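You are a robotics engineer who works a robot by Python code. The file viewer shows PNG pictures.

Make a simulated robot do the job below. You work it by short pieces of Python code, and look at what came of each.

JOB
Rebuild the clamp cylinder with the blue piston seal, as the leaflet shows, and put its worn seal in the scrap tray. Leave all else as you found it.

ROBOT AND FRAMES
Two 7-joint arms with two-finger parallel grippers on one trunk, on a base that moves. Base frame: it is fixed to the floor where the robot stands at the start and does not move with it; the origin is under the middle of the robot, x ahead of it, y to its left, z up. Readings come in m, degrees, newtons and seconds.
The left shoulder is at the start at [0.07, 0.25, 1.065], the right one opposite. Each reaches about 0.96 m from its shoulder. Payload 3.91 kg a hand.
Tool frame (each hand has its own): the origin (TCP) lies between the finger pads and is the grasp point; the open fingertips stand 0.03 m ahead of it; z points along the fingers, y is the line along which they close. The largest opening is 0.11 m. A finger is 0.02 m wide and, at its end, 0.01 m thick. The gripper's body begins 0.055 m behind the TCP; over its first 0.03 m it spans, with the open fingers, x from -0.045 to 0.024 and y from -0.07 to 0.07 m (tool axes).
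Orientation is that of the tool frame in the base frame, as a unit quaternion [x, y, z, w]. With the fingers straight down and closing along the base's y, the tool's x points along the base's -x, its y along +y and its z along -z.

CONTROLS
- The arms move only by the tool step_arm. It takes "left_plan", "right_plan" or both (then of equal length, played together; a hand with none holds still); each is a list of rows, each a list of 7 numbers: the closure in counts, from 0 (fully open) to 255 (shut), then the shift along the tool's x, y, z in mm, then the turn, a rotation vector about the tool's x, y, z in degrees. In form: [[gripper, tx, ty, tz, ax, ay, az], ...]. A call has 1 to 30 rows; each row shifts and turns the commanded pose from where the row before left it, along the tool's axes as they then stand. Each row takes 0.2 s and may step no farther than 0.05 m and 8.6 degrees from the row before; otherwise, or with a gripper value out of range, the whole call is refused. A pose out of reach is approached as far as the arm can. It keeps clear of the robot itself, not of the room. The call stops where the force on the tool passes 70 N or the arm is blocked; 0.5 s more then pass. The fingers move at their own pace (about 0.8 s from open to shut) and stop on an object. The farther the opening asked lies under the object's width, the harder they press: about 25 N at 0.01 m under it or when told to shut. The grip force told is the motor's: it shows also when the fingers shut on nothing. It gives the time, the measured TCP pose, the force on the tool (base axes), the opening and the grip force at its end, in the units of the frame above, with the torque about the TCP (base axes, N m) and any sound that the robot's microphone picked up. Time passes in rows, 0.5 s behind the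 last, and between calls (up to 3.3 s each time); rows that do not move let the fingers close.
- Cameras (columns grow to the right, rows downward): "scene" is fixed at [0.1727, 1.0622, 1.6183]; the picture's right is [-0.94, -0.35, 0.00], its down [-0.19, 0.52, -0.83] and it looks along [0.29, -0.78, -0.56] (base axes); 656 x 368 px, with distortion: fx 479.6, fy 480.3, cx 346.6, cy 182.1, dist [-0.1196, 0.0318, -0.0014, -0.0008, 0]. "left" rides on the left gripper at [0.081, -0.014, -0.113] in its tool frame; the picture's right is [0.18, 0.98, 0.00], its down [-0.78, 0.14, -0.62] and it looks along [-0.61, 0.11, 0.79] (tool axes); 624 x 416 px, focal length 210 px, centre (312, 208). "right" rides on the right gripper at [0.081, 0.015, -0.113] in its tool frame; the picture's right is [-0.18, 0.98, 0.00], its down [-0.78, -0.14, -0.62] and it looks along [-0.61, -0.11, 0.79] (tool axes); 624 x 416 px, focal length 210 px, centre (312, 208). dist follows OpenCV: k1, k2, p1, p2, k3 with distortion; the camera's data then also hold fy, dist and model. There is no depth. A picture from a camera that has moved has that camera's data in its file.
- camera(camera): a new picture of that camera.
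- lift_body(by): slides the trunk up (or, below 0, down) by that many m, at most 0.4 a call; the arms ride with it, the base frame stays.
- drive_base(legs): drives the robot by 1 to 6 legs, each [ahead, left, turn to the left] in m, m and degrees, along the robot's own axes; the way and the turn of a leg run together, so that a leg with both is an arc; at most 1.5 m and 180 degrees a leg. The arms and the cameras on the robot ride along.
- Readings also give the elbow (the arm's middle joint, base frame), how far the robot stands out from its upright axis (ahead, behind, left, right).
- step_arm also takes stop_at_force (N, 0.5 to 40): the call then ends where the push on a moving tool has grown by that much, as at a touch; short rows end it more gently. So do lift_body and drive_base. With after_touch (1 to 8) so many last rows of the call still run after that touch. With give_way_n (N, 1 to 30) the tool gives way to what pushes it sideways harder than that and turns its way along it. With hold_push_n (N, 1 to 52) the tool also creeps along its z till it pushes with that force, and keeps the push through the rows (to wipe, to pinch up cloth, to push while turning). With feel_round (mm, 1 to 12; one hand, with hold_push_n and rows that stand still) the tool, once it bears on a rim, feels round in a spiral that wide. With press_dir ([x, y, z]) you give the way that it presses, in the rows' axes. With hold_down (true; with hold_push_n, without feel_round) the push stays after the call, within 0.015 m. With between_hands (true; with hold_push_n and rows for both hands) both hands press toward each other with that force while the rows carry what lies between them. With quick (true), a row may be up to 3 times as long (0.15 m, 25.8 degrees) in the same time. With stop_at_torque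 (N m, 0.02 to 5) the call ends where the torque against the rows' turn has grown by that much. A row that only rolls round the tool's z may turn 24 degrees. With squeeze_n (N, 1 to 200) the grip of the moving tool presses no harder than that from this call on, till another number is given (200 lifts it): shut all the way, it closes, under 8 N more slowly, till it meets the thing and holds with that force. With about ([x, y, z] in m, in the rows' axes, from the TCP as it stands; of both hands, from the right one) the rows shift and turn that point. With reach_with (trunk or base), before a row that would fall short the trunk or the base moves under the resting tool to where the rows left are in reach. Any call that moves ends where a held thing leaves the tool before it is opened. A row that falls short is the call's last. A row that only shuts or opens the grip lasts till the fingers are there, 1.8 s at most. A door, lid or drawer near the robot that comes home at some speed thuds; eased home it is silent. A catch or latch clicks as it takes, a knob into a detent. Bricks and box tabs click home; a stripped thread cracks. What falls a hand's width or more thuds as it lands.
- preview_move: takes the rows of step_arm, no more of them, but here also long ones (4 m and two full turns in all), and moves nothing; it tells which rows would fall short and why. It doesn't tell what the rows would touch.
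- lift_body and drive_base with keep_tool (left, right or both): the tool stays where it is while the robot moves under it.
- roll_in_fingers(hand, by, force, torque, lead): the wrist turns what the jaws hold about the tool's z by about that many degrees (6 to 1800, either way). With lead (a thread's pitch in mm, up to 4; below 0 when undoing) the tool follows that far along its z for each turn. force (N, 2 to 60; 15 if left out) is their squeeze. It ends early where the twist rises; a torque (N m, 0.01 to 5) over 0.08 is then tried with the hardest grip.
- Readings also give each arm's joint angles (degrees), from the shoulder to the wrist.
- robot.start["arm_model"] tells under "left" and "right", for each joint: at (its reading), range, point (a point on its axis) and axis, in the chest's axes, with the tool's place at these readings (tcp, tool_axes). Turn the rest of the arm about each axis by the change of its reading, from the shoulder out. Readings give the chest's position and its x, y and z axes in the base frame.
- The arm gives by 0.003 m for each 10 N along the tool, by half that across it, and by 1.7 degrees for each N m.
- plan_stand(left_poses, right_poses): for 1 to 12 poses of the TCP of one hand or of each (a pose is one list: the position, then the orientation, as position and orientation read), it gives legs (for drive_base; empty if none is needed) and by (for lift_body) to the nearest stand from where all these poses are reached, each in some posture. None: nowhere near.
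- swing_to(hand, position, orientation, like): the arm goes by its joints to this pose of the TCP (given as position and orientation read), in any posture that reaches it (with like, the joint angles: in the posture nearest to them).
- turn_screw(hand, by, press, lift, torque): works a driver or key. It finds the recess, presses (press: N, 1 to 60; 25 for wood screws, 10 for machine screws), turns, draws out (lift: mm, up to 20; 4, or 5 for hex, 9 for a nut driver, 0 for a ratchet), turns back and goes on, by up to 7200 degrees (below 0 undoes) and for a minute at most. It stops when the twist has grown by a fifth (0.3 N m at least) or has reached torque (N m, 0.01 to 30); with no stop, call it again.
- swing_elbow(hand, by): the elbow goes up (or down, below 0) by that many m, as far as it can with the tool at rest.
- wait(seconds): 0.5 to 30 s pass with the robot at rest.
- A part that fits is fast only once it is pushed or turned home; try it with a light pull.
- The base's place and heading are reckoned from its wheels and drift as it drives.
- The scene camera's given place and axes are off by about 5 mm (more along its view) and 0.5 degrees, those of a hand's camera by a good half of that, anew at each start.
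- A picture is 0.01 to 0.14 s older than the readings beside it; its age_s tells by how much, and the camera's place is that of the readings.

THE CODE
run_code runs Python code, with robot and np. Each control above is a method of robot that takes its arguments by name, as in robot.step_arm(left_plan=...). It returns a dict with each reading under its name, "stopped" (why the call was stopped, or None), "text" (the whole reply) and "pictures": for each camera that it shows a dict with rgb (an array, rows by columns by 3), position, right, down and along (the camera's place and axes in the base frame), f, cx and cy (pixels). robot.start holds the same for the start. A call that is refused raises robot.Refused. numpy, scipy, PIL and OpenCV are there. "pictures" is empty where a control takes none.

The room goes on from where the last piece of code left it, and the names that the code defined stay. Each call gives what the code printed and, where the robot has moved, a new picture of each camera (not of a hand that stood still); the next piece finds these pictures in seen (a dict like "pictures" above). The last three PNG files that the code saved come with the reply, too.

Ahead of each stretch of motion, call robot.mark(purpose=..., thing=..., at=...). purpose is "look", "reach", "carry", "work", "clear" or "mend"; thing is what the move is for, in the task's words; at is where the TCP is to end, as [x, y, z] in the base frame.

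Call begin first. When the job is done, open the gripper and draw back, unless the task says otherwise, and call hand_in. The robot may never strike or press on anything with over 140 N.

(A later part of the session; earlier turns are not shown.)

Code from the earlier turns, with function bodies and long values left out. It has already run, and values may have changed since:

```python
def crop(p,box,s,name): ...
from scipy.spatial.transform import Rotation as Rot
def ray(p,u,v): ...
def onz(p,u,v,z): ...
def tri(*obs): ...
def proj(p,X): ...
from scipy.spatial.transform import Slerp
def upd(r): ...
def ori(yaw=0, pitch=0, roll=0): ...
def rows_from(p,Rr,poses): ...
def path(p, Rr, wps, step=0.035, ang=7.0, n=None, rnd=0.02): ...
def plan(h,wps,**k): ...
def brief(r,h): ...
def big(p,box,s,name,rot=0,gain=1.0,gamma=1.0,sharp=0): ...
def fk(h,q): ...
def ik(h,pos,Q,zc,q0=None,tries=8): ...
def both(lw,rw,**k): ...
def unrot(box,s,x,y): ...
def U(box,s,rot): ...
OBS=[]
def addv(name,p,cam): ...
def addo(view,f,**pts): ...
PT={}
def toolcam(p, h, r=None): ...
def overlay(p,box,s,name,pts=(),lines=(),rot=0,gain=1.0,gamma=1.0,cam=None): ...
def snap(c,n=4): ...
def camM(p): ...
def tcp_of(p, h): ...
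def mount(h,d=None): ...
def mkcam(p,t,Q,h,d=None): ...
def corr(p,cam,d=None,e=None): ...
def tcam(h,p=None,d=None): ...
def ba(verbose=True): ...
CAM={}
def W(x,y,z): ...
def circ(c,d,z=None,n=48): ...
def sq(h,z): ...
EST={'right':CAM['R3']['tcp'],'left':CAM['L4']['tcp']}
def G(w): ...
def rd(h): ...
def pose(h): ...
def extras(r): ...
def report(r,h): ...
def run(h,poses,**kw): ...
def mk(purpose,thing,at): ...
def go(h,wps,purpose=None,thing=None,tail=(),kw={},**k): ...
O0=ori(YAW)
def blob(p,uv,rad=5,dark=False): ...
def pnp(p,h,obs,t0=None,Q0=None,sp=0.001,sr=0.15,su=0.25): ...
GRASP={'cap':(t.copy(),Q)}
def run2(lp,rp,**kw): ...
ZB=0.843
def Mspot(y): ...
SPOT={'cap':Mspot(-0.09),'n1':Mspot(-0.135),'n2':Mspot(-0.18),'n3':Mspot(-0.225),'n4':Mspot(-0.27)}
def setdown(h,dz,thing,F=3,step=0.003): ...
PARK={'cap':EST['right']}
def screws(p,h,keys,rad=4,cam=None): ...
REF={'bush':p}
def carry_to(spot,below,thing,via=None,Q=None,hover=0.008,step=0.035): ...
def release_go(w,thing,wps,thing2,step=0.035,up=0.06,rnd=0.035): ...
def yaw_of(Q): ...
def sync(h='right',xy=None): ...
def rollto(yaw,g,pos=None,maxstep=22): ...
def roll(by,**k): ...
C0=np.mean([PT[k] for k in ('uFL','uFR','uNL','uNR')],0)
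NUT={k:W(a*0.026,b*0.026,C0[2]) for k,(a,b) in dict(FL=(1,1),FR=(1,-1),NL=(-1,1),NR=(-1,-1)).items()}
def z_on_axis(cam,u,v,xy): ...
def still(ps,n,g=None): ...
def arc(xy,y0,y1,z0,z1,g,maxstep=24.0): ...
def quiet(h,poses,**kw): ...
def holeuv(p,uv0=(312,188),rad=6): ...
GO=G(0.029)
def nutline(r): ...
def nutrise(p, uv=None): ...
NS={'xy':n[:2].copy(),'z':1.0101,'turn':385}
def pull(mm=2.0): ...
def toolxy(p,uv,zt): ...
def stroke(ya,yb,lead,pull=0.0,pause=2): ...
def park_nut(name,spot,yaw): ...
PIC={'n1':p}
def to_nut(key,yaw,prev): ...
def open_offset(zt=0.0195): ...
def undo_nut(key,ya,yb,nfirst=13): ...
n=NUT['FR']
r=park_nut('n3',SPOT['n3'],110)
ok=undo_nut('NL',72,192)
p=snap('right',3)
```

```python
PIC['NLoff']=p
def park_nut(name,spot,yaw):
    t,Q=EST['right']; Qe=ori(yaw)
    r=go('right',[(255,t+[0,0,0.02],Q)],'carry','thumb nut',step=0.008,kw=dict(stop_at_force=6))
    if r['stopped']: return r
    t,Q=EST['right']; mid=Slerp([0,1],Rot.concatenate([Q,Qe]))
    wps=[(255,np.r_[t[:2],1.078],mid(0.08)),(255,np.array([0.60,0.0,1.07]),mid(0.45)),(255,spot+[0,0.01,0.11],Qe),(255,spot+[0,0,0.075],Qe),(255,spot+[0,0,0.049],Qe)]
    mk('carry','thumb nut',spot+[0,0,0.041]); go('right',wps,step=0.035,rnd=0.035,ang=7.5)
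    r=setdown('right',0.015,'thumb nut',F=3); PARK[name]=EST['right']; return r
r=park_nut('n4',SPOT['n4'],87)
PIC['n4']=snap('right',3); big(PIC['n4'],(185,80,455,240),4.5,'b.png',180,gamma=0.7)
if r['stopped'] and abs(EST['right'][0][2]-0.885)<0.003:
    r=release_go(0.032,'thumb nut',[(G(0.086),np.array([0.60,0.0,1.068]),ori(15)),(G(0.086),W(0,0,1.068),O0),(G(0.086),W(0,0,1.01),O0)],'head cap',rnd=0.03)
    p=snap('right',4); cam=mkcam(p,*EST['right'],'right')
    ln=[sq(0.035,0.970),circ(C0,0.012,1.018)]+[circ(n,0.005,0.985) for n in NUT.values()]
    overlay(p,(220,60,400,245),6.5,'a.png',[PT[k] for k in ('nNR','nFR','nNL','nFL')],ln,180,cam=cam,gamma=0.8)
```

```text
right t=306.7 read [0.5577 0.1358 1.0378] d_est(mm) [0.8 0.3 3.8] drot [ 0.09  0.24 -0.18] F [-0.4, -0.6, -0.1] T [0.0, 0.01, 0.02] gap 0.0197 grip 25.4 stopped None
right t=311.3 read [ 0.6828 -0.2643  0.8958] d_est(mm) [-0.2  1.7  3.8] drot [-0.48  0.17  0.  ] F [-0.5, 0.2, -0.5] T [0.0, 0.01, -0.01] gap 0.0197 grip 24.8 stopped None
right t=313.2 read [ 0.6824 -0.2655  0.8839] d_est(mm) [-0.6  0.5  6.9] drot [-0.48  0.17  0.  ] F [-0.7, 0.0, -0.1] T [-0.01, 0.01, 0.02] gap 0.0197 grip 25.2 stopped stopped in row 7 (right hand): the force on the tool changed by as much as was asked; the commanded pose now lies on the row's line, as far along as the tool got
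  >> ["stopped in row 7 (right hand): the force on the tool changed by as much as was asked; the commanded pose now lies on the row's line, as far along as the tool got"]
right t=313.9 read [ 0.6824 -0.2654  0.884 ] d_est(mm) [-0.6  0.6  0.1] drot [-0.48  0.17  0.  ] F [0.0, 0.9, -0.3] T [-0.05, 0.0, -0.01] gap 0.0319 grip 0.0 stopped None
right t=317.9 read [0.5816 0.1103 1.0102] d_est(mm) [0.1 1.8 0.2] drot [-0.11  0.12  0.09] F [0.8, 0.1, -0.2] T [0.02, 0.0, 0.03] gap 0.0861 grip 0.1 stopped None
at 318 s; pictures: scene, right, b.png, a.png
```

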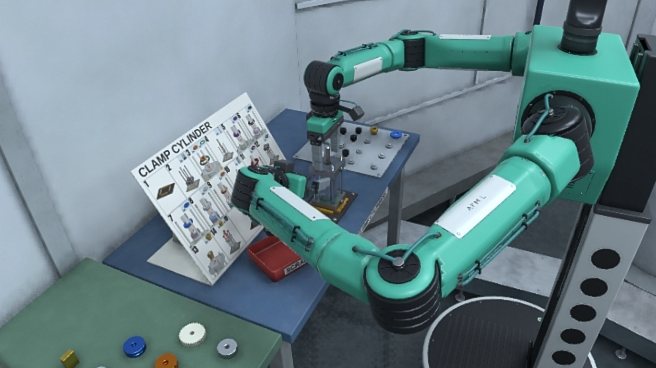

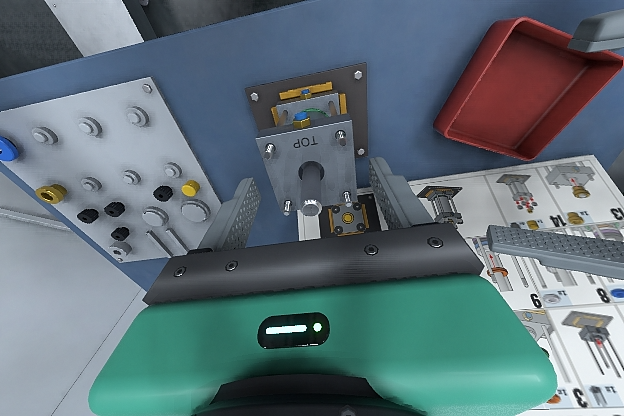

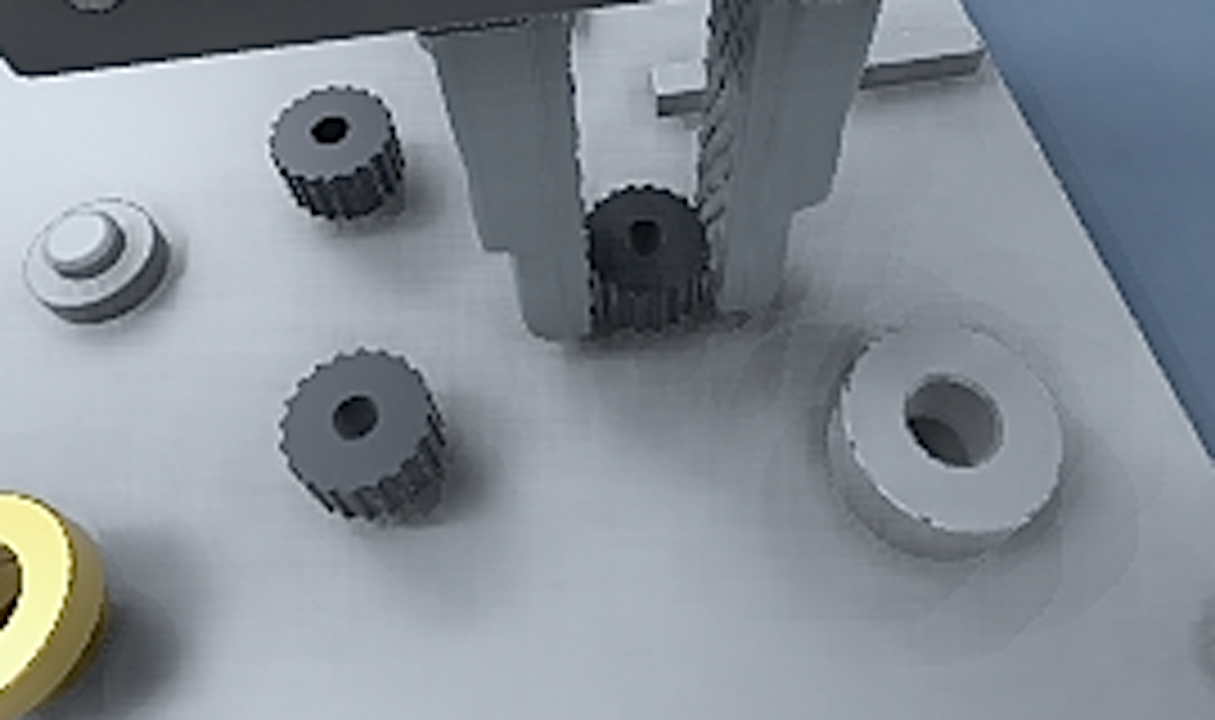

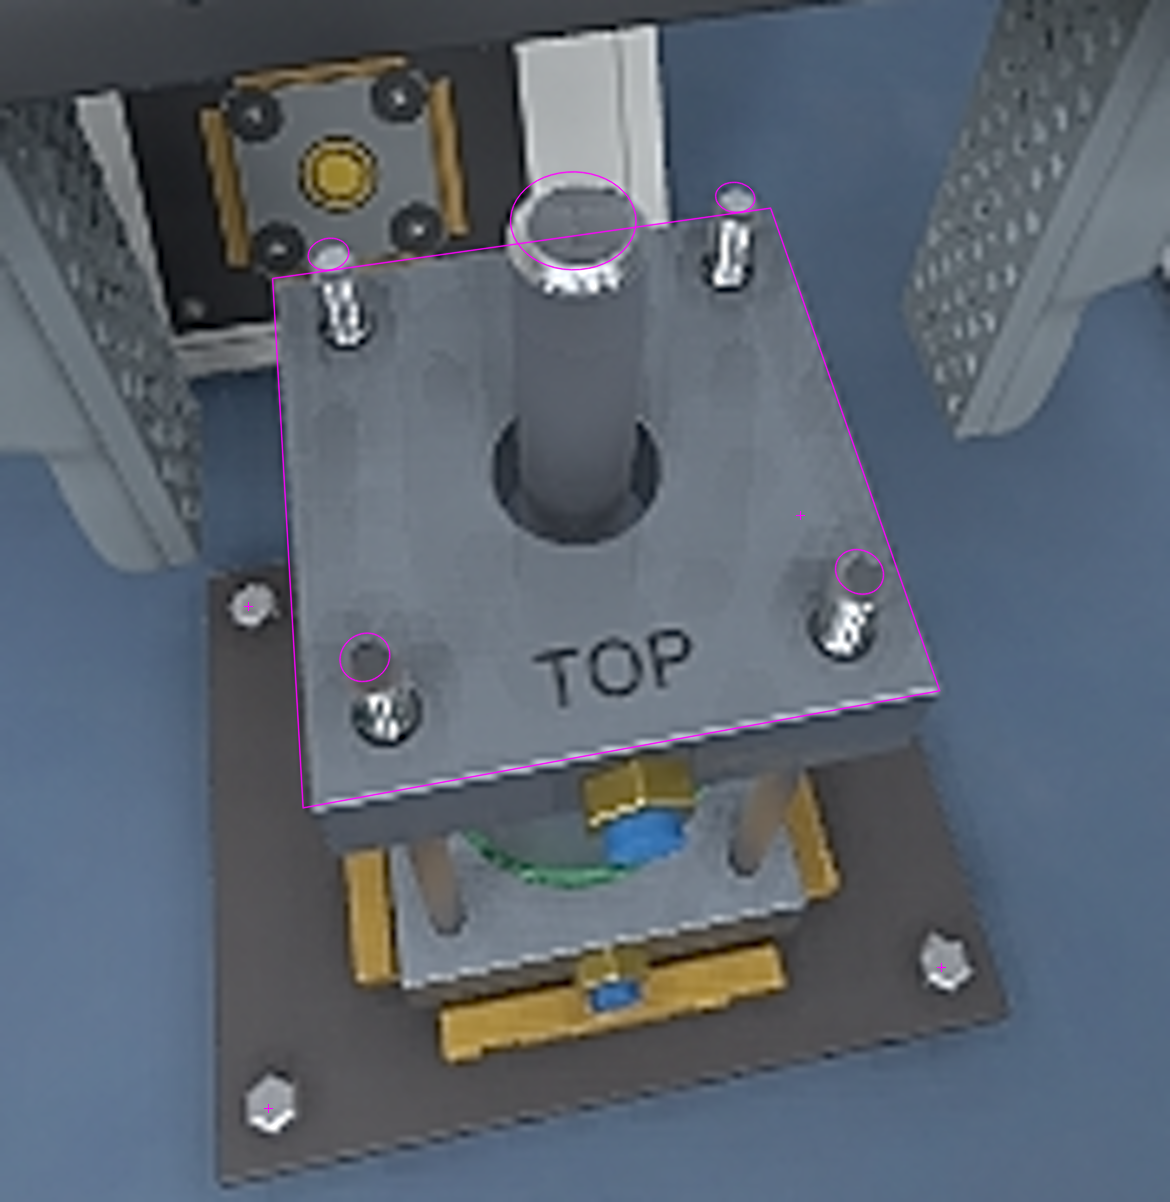

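```python
PIC['head_hover']=p
f=U((150,0,500,260),3.5,1)
rails=[onz(CAM['R1'],*f(*a),0.848) for a in ((601,248),(590,134),(688,239),(668,127))]; print(rails,np.mean(rails,0))
tg=W(0,0,0.984)
r=go('right',[(G(0.086),tg,O0)],'reach','head cap',step=0.01,tail=[255])
GRASP['head']=EST['right']; REF['head0']=snap('right',3)
r=go('right',[(255,tg+[0,0,0.04],O0)],'carry','head cap',step=0.005,kw=dict(stop_at_force=9))
p=snap('right',3); pl=snap('left',3); REF['head1']=p
big(p,(220,60,400,245),6,'a.png',180); big(pl,(250,30,380,230),6,'b.png',180)
```

```text
[array([ 0.6991, -0.1828,  0.848 ]), array([ 0.7684, -0.1863,  0.848 ]), array([ 0.697 , -0.2225,  0.848 ]), array([ 0.7662, -0.2264,  0.848 ])] [ 0.7327 -0.2045  0.848 ]
right t=320.0 read [0.582  0.1102 0.9832] d_est(mm) [ 0.5  1.7 -0.8] drot [-0.11  0.12  0.09] F [-1.6, -2.4, -0.1] T [0.02, 0.01, 0.0] gap 0.0696 grip 24.8 stopped None
right t=323.0 read [0.5814 0.1103 1.0229] d_est(mm) [-0.1  1.8 -1.1] drot [-0.11  0.12  0.09] F [0.1, 0.4, -2.2] T [0.05, 0.01, 0.02] gap 0.0696 grip 24.9 stopped None
at 323 s; pictures: scene, right, a.png, b.png
```

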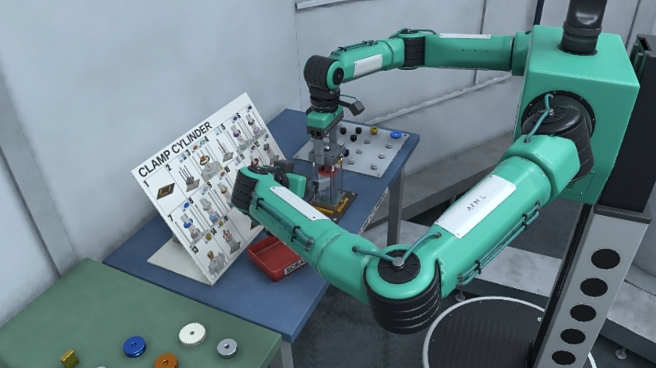

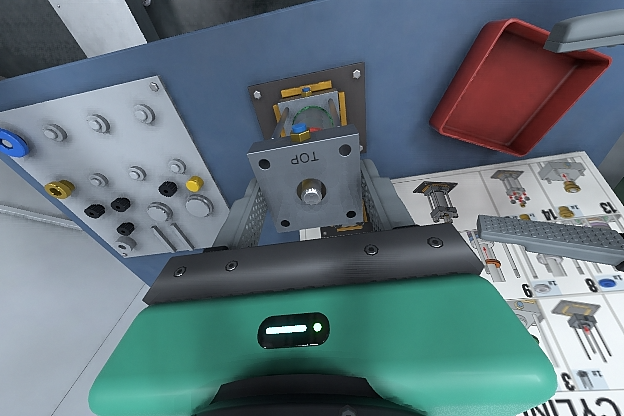

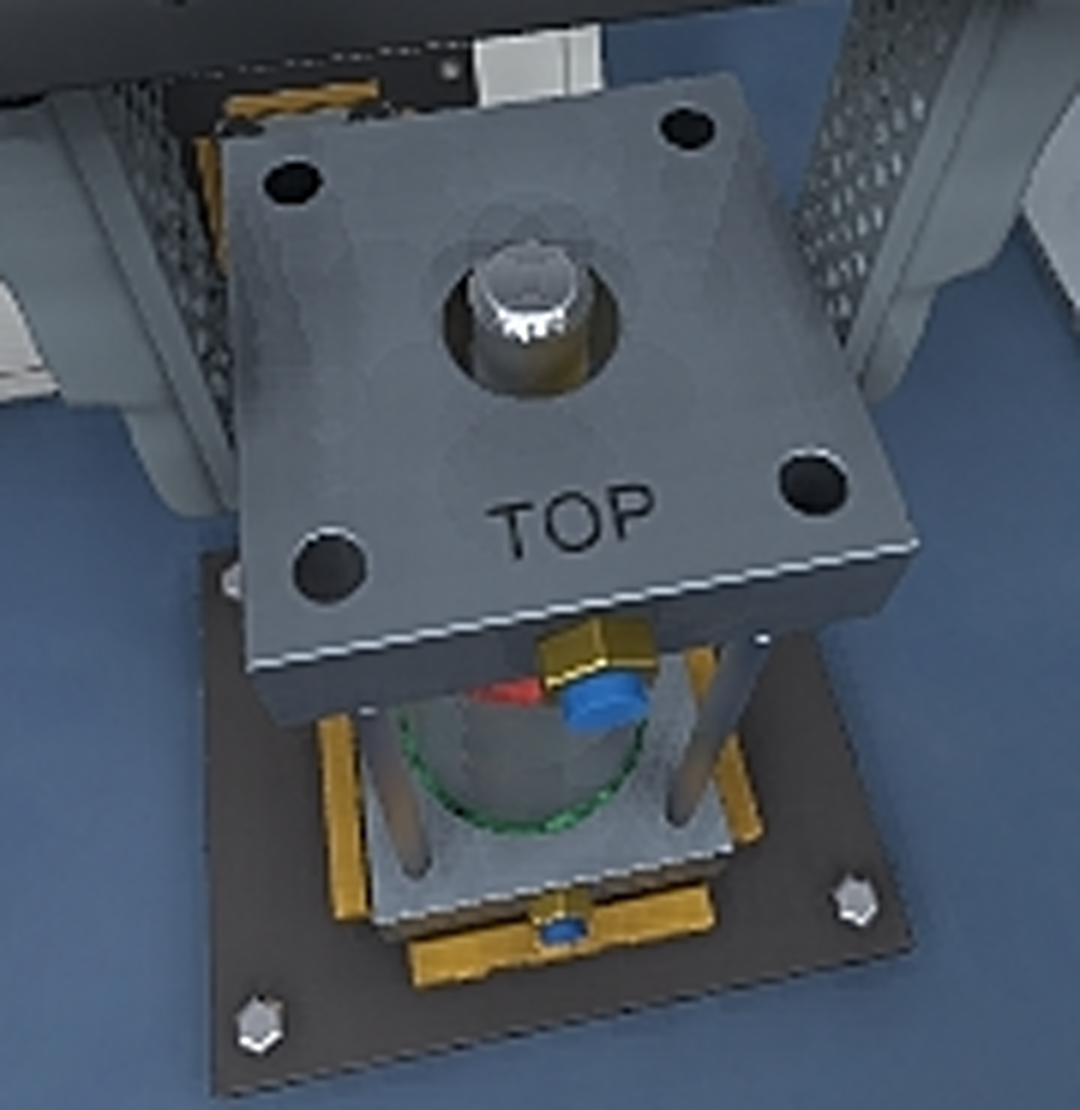

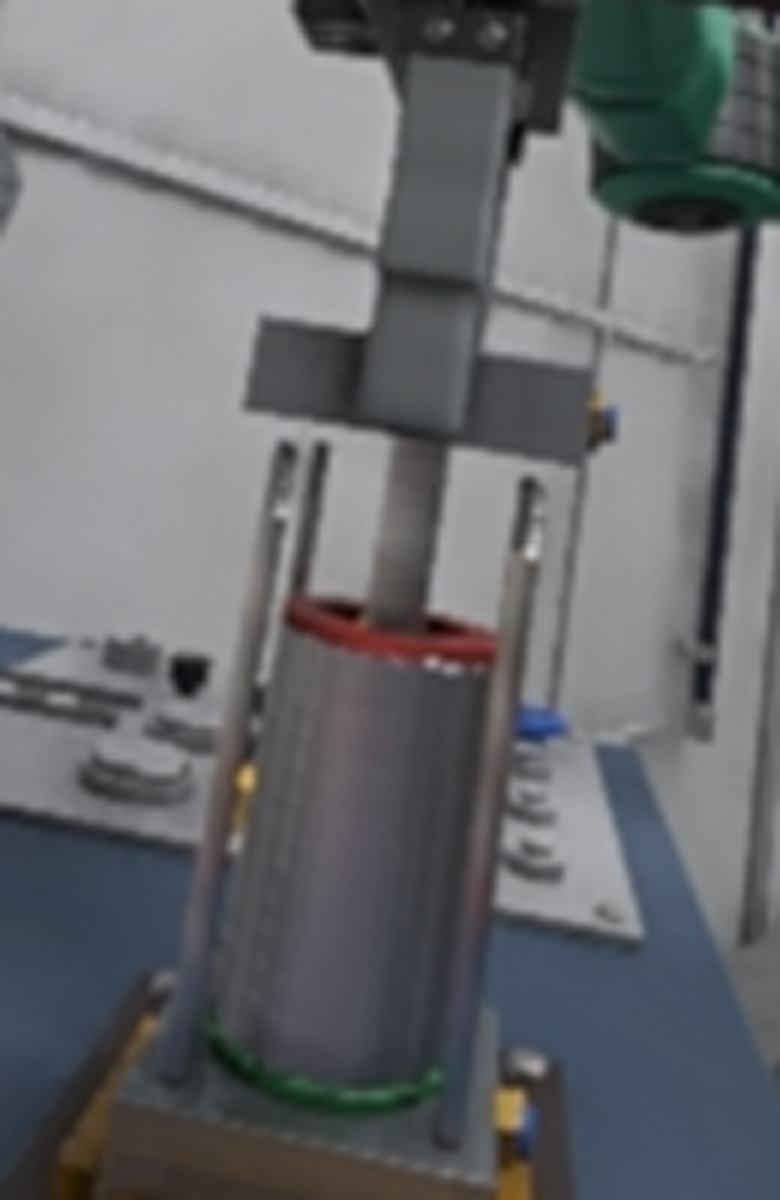

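```python
SPOT['head']=np.array([0.733,-0.2045,0.849])
r=carry_to(SPOT['head'],0.034,'head cap',via=[(255,W(0,0,1.085),O0),(255,np.array([0.63,-0.02,1.085]),O0)],hover=0.008,step=0.03)
r=setdown('right',0.016,'head cap',F=4); PARK['head']=EST['right']; print(EST['right'][0])
PIC['head']=p=snap('right',3); big(p,(185,60,455,245),4.5,'a.png',180)
```

```text
right t=327.2 read [ 0.7328 -0.204   0.8898] d_est(mm) [-0.2  0.5 -1.2] drot [-0.11  0.12  0.09] F [-1.0, 0.6, -2.1] T [-0.03, -0.03, 0.01] gap 0.0696 grip 25.1 stopped None
right t=328.6 read [ 0.7328 -0.2054  0.8856] d_est(mm) [-0.2 -0.9 10.6] drot [-0.11  0.12  0.09] F [0.3, -0.8, -1.5] T [-0.02, 0.02, -0.02] gap 0.0696 grip 25.4 stopped stopped in row 4 (right hand): the force on the tool changed by as much as was asked; the commanded pose now lies on the row's line, as far along as the tool got
  >> ["stopped in row 4 (right hand): the force on the tool changed by as much as was asked; the commanded pose now lies on the row's line, as far along as the tool got"]
[ 0.733  -0.2045  0.8856]
at 329 s; pictures: scene, right, a.png
```

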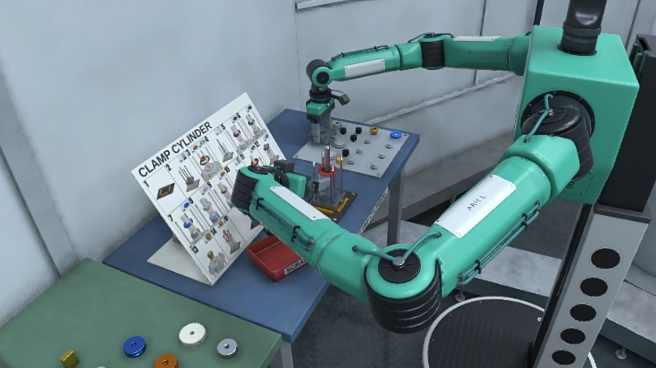

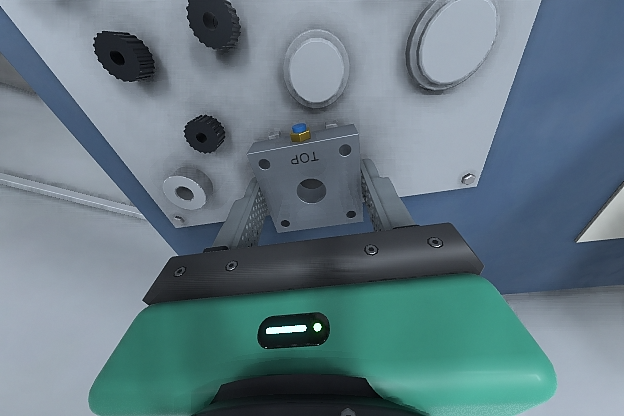

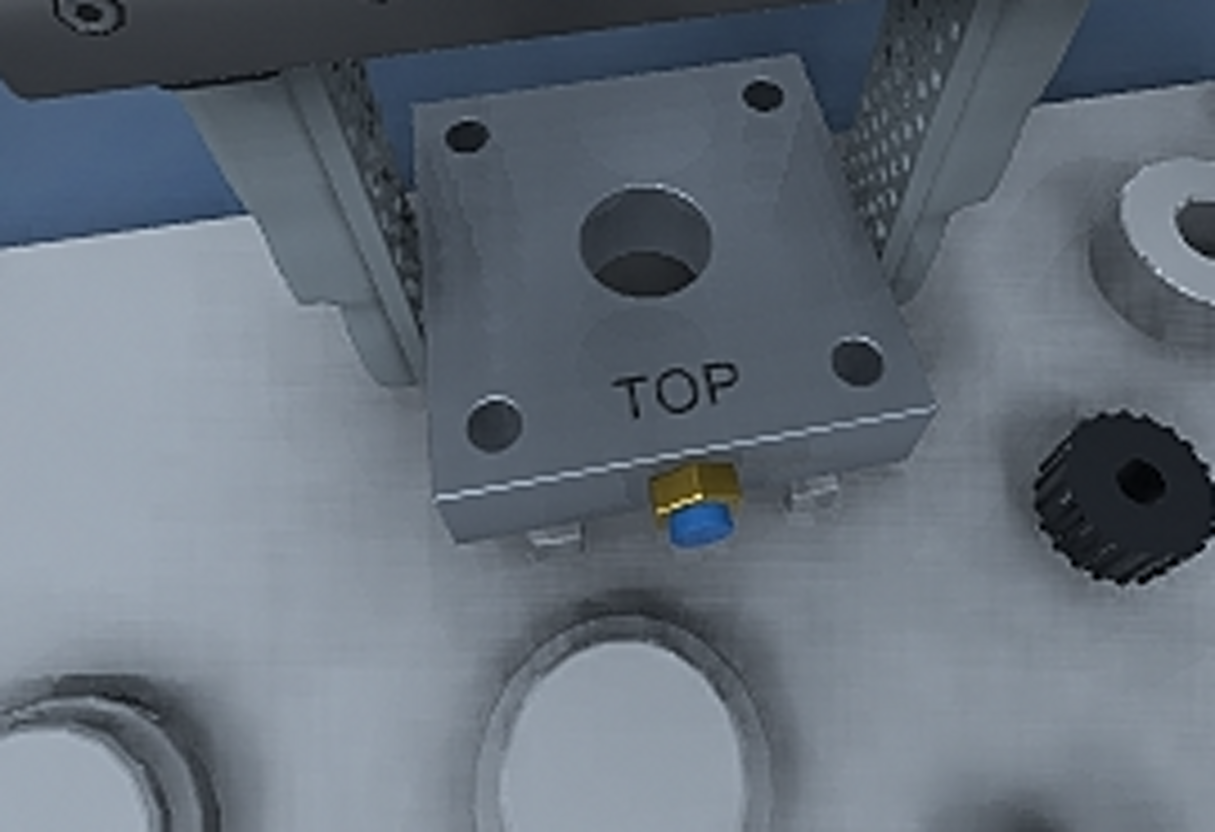

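```python
r=release_go(0.084,'head cap',[(G(0.058),np.array([0.62,-0.01,1.068]),O0),(G(0.058),W(0,0,1.068),O0),(G(0.058),W(0,0,0.99),O0)],'tube',rnd=0.03)
p=snap('right',4); pl=snap('left',3); cam=mkcam(p,*EST['right'],'right')
ln=[circ(C0,0.046,0.950),circ(C0,0.032,0.950),circ(C0,0.011,1.017)]+[circ(n,0.005,0.985) for n in NUT.values()]
overlay(p,(220,60,400,245),6.5,'a.png',[PT[k] for k in ('nNR','nFR','nNL','nFL')],ln,180,cam=cam,gamma=0.8)
big(pl,(270,60,360,190),9,'b.png',180)
```

```text
right t=329.1 read [ 0.7326 -0.204   0.8865] d_est(mm) [-0.4  0.5  0.9] drot [-0.23  0.12  0.09] F [0.1, 0.9, 1.4] T [0.04, -0.02, 0.02] gap 0.0836 grip 0.0 stopped None
right t=332.7 read [0.5824 0.109  0.9903] d_est(mm) [0.9 0.5 0.3] drot [-0.11  0.   -0.02] F [0.7, 0.5, -0.6] T [0.0, -0.01, -0.03] gap 0.0574 grip 0.0 stopped None
at 333 s; pictures: scene, right, a.png, b.png
```

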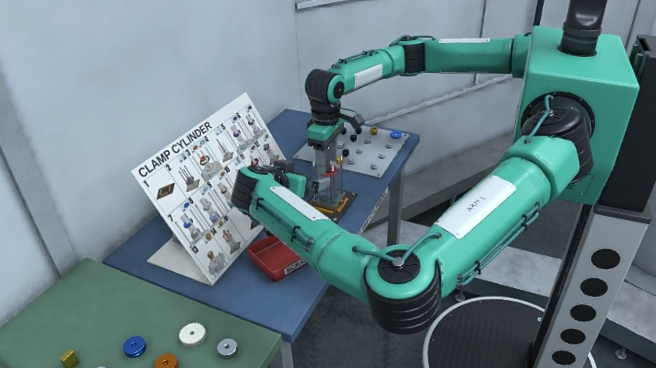

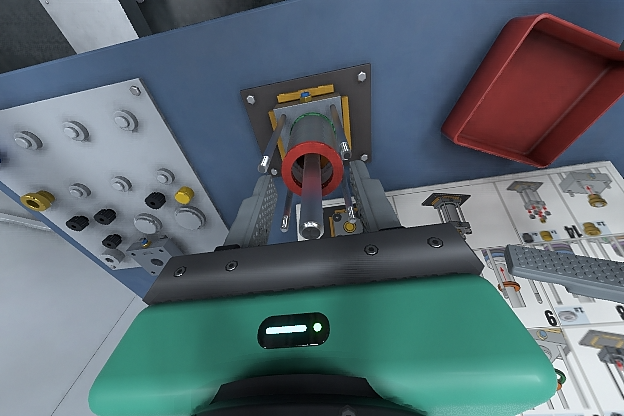

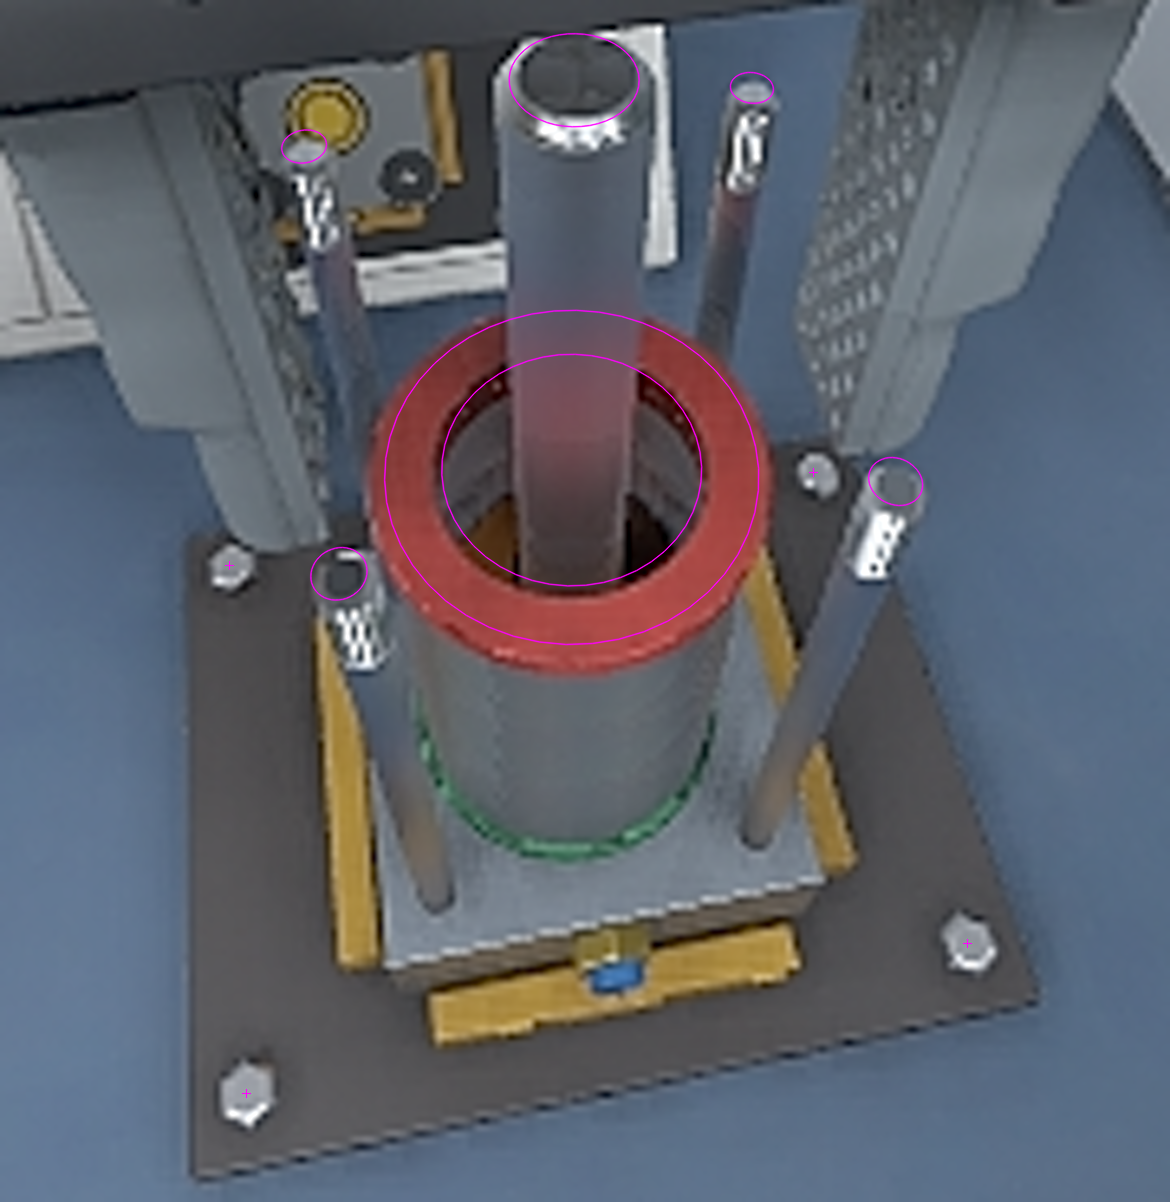

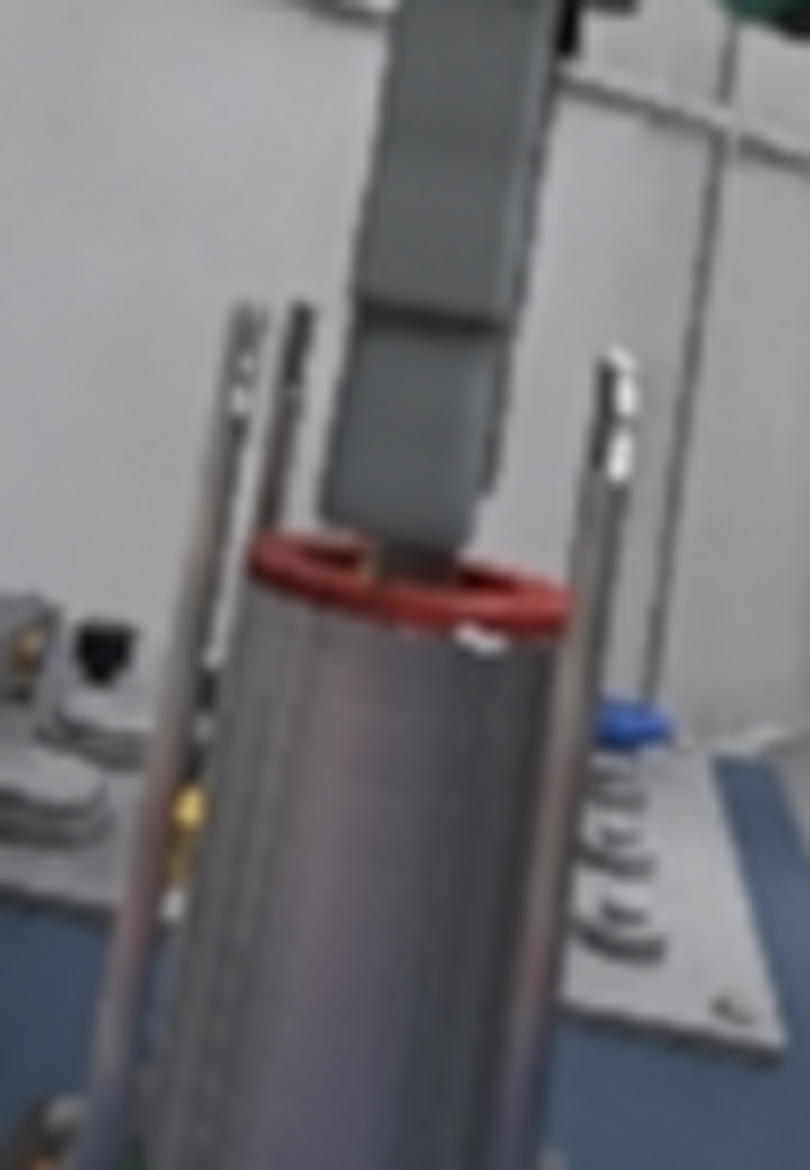

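```python
fA=U((220,60,400,245),6.5,1)
addv('R10',p,'right'); addo('R10',fA,tFL=(304,150),tFR=(752,92),tNL=(340,578),tNR=(897,484),rod=(574,78),nFL=(230,567),nFR=(817,474),nNL=(247,1092),nNR=(969,942))
addv('R11',PIC['head_hover'],'right'); addo('R11',fA,tFL=(329,257),tFR=(735,200),tNL=(366,659),tNR=(861,573),rod=(577,226),nFL=(251,604),nNL=(270,1102),nNR=(945,962))
addv('R12',PIC['NLoff'],'right'); addo('R12',U((215,80,405,245),6,1),tNR=(165,367),tFR=(43,789),tFL=(522,826),nNL=(713,643))
OBS+= [('R12',k,*o) for k,o in screws(PIC['NLoff'],'right',('nFL','nFR'),4,corr(PIC['NLoff'],'right'))]
addv('L5',pl,'left'); addo('L5',U((270,60,360,190),9,1),tFL=(250,305),tFR=(301,303),tNL=(618,352))
OBS+= [('L5',k,*o) for k,o in screws(pl,'left',('nFL','nNR'),3,corr(pl,'left'))]
ba(False)
for k in ('tFL','tFR','tNL','tNR','rod'): print(k,PT[k])
print(CAM['R10']['tcp'][0])
t,Q=CAM['R10']['tcp']
def fingerlines(t,Q,gap,side=1):
    y0=side*gap/2; y1=side*(gap/2+0.010)
    return [t+Q.apply([(-.01,y,-0.0),(-.01,y,0.03),(.01,y,0.03),(.01,y,0.0)]) for y in (y0,y1)]
ln=[circ(C0,0.050,0.950),circ(C0,0.050,0.946)]+fingerlines(t,Q,0.0574)
overlay(pl,(280,95,350,160),14,'a.png',[PT[k] for k in ('tFL','tFR','tNL','tNR')],ln,180,cam=CAM['L5'])
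overlay(p,(270,125,355,210),12,'b.png',(),[circ(C0,0.050,0.950),circ(C0,0.033,0.950),circ(C0,0.050,0.946)],180,cam=CAM['R10'])
```

```text
left [-0.8  0.2 -3. ] [ 0.06 -0.04  0.03] sd [0.3 0.3 0.4] [0.1  0.09 0.08]
right [ 1.2 -2.7  0.8] [ 0.02 -0.02 -0.04] sd [0.2 0.2 0.3] [0.06 0.05 0.05]
scene [1.7 1.8 4.8] [-0.27 -0.18  0.23] sd [2.6 2.7 3.4] [0.11 0.11 0.15]
R0 rms 0.28 worst B2 [-0.1  0.7] [ 0.1 -0.1  0.1] [ 0.01 -0.01  0.02]
R1 rms 0.23 worst A3 [-0.2  0.7] [-0.2 -0.4 -0.1] [ 0.03  0.01 -0.02]
R2 rms 0.15 worst C2 [-0.3  0.4] [-0.   0.4 -0.6] [-0.04  0.01 -0.03]
R3 rms 0.2 worst nNR [-0.2 -0.6] [-0.  -0.4  0.4] [-0.06  0.07  0.09]
L0 rms 0.31 worst bNL [-1.1  0. ] [ 0.2 -0.3  0.9] [ 0.04 -0.06  0.05]
L4 rms 0.2 worst cNL [0.3 0.3] [-0.  -0.4 -0.9] [0.01 0.07 0.02]
S rms 0.2 worst A4 [0.  0.5] [-0. -0. -0.] [ 0. -0. -0.]
R4 rms 0.19 worst nFL [-0.  -0.4] [0.5 0.3 0.1] [ 0.02 -0.04  0.  ]
R6 rms 0.3 worst nFL [ 0.  -0.6] [-0.3 -0.2 -0.5] [-0.03 -0.16  0.08]
R8 rms 0.15 worst uNR [ 0.  -0.4] [ 0.8 -0.3  0.5] [ 0.   -0.09 -0.06]
R7 rms 0.17 worst A3 [-0.  -0.3] [-0.2 -0.   0.2] [0.01 0.01 0.05]
R5 rms 0.1 worst B1 [ 0.1 -0.1] [ 0.1  0.2 -0.2] [ 0.02 -0.01 -0.11]
R9 rms 0.16 worst cNL [-0.4 -0.1] [-0.5  1.3 -0.2] [ 0.06  0.07 -0.02]
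R10 rms 0.18 worst tFR [ 0.5 -0.1] [-0.1  0.2 -0.3] [-0.02  0.15  0.02]
R11 rms 0.14 worst nNR [ 0.2 -0.2] [ 0.1 -1.   0.1] [ 0.02  0.09 -0.01]
R12 rms 0.32 worst nNL [-0.1  0.7] [0.1 0.6 1. ] [ 0.02 -0.04 -0.07]
L5 rms 0.43 worst tNL [-1.1 -0.3] [-0.4  0.3 -0.3] [ 0.06 -0.21 -0.09]
tFL [0.6089 0.1337 0.9847]
tFR [0.6066 0.082  0.9842]
tNL [0.5567 0.1364 0.9861]
tNR [0.5547 0.0842 0.9845]
rod [0.5813 0.1093 1.018 ]
[0.5821 0.1092 0.9899]
at 333 s; pictures: a.png, b.png
```

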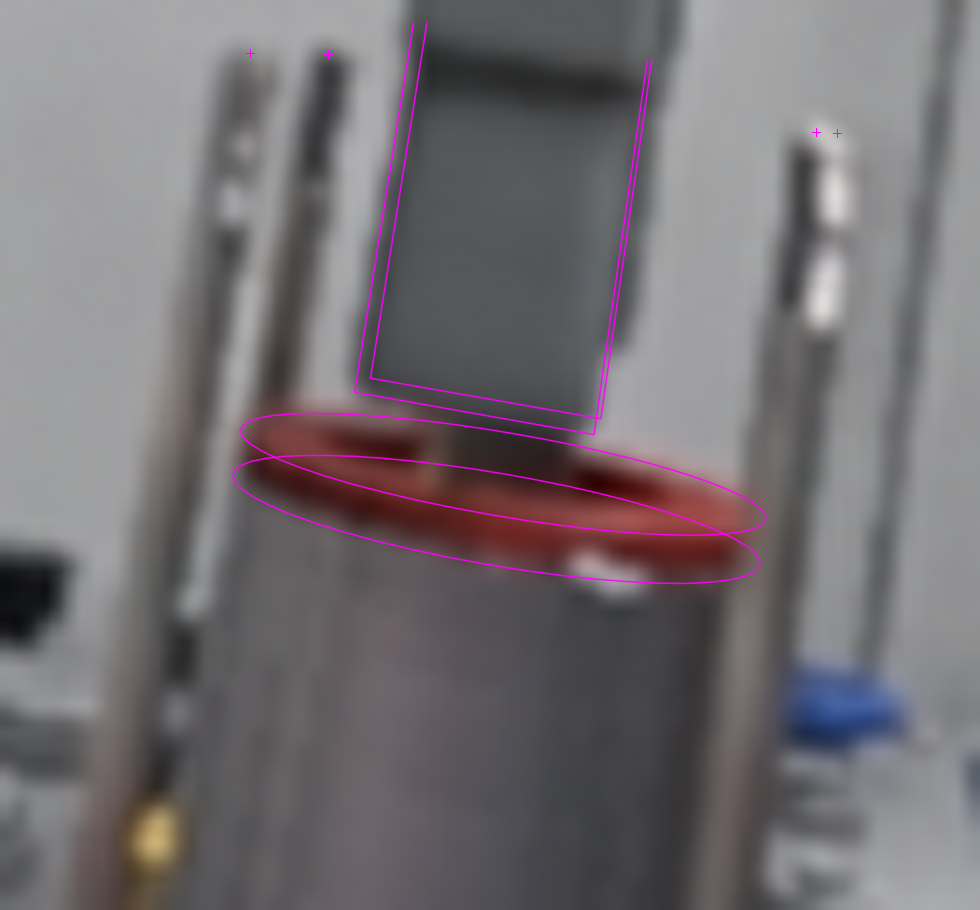

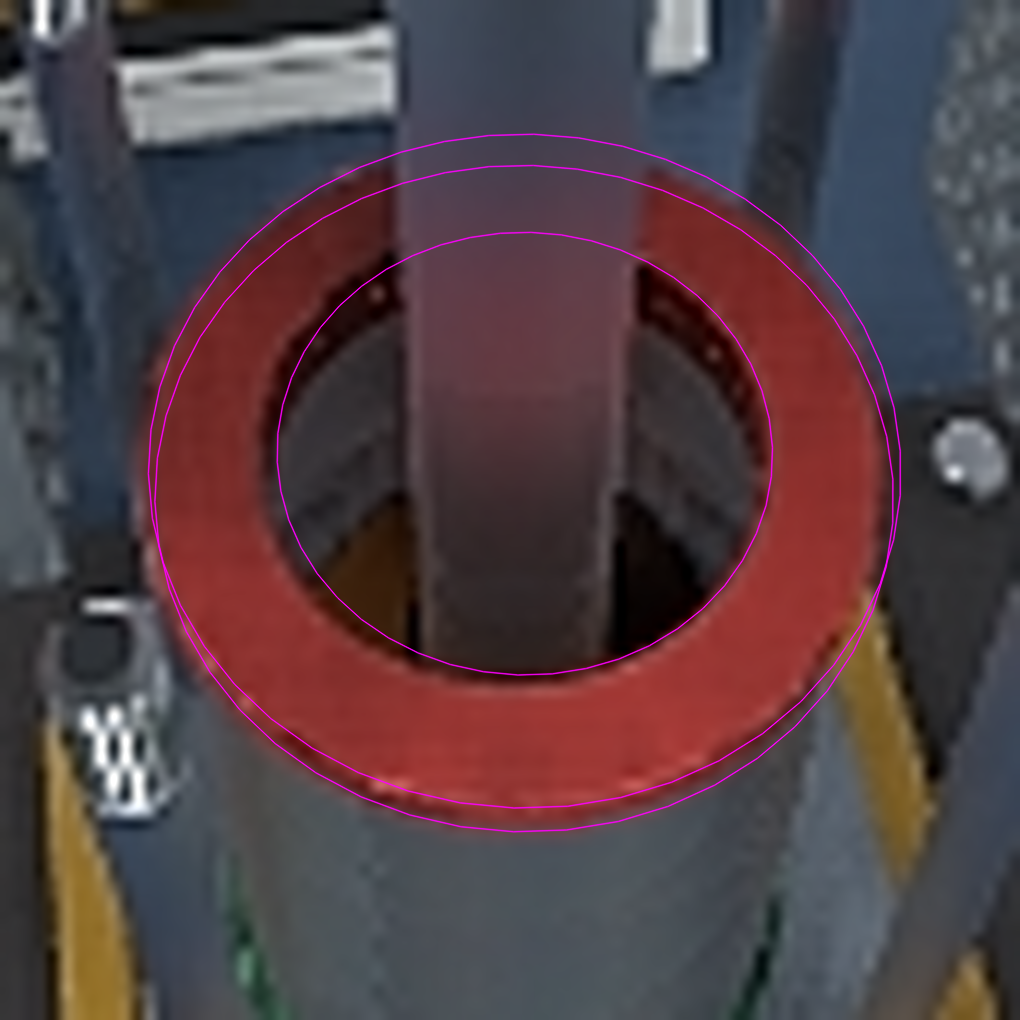

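```python
C0=np.array([0.5816,0.1090,C0[2]])
NUT={k:W(a*0.026,b*0.026,C0[2]) for k,(a,b) in dict(FL=(1,1),FR=(1,-1),NL=(-1,1),NR=(-1,-1)).items()}
EST['right']=(CAM['R10']['tcp'][0],O0)
tg=np.array([0.5812,0.1094,0.9776])
r=go('right',[(G(0.058),tg,O0)],'reach','red ring',step=0.005)
p=snap('right',3); pl=snap('left',4)
ln=[circ(C0,0.050,0.9507),circ(C0,0.050,0.9467)]+fingerlines(tg,O0,0.0574)
overlay(pl,(280,95,350,160),14,'a.png',[PT[k] for k in ('tFL','tFR','tNL','tNR')],ln[:2],180,cam=CAM['L5'])
big(p,(250,130,375,230),8,'b.png',180)
```

```text
right t=333.8 read [0.5805 0.1089 0.9785] d_est(mm) [-0.7 -0.5  0.9] drot [-0.12 -0.11 -0.02] F [-0.2, -0.2, -0.4] T [-0.01, -0.01, 0.02] gap 0.0574 grip 0.1 stopped None
at 334 s; pictures: scene, right, a.png, b.png
```

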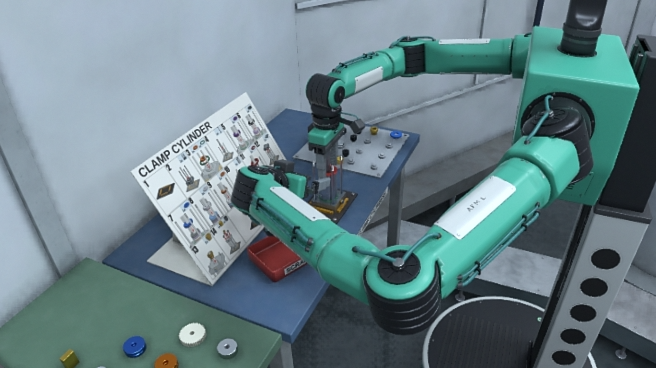

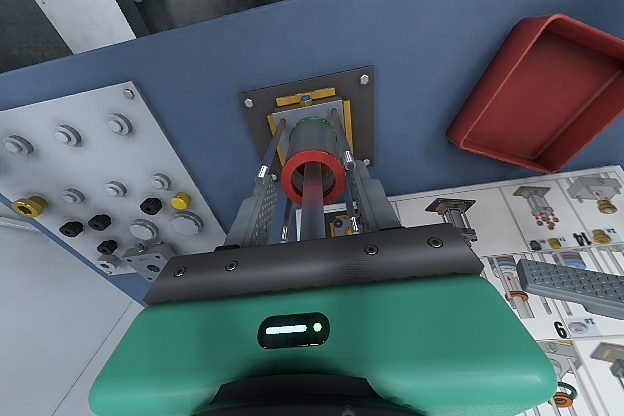

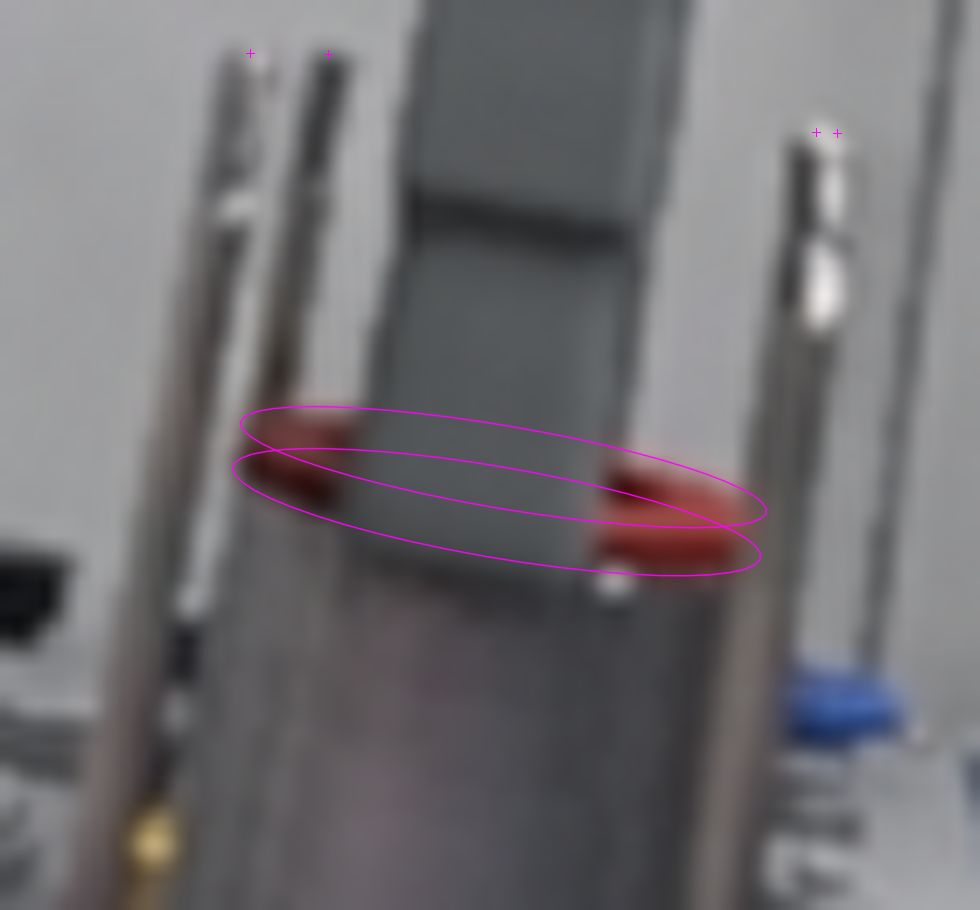

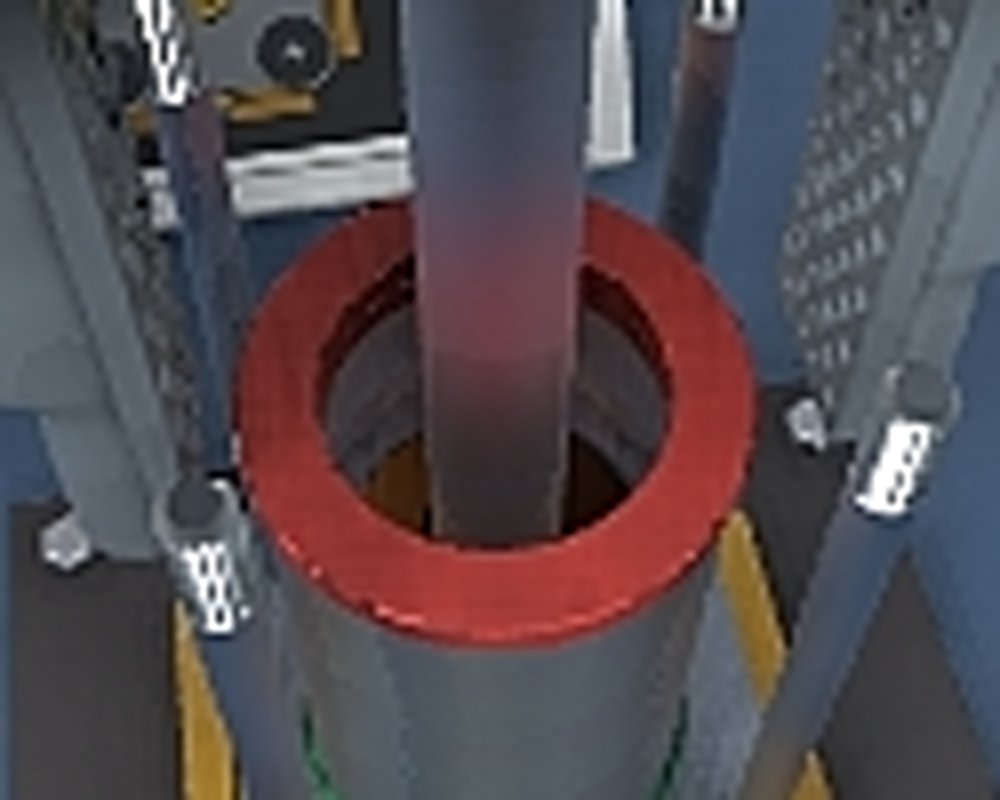

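```python
r=run('right',[(255,tg,O0)]); GRASP['red']=EST['right']; REF['red0']=snap('right',3)
r=go('right',[(255,tg+[0,0,0.015],O0)],'carry','red ring',step=0.005,kw=dict(stop_at_force=6))
p=snap('right',3); pl=snap('left',4); REF['red1']=p
big(pl,(280,95,350,160),14,'a.png',180); big(p,(250,130,375,230),8,'b.png',180)
```

```text
right t=334.9 read [0.5816 0.1102 0.9792] d_est(mm) [0.4 0.8 1.6] drot [-0.23  0.12 -0.02] F [0.2, -0.5, 0.6] T [0.01, -0.03, -0.04] gap 0.0489 grip 25.1 stopped None
right t=336.4 read [0.5805 0.1097 0.9928] d_est(mm) [-0.7  0.3  0.2] drot [-0.23  0.12 -0.02] F [0.0, 0.6, -0.3] T [0.01, -0.04, 0.01] gap 0.0489 grip 25.2 stopped None
at 336 s; pictures: scene, right, a.png, b.png
```

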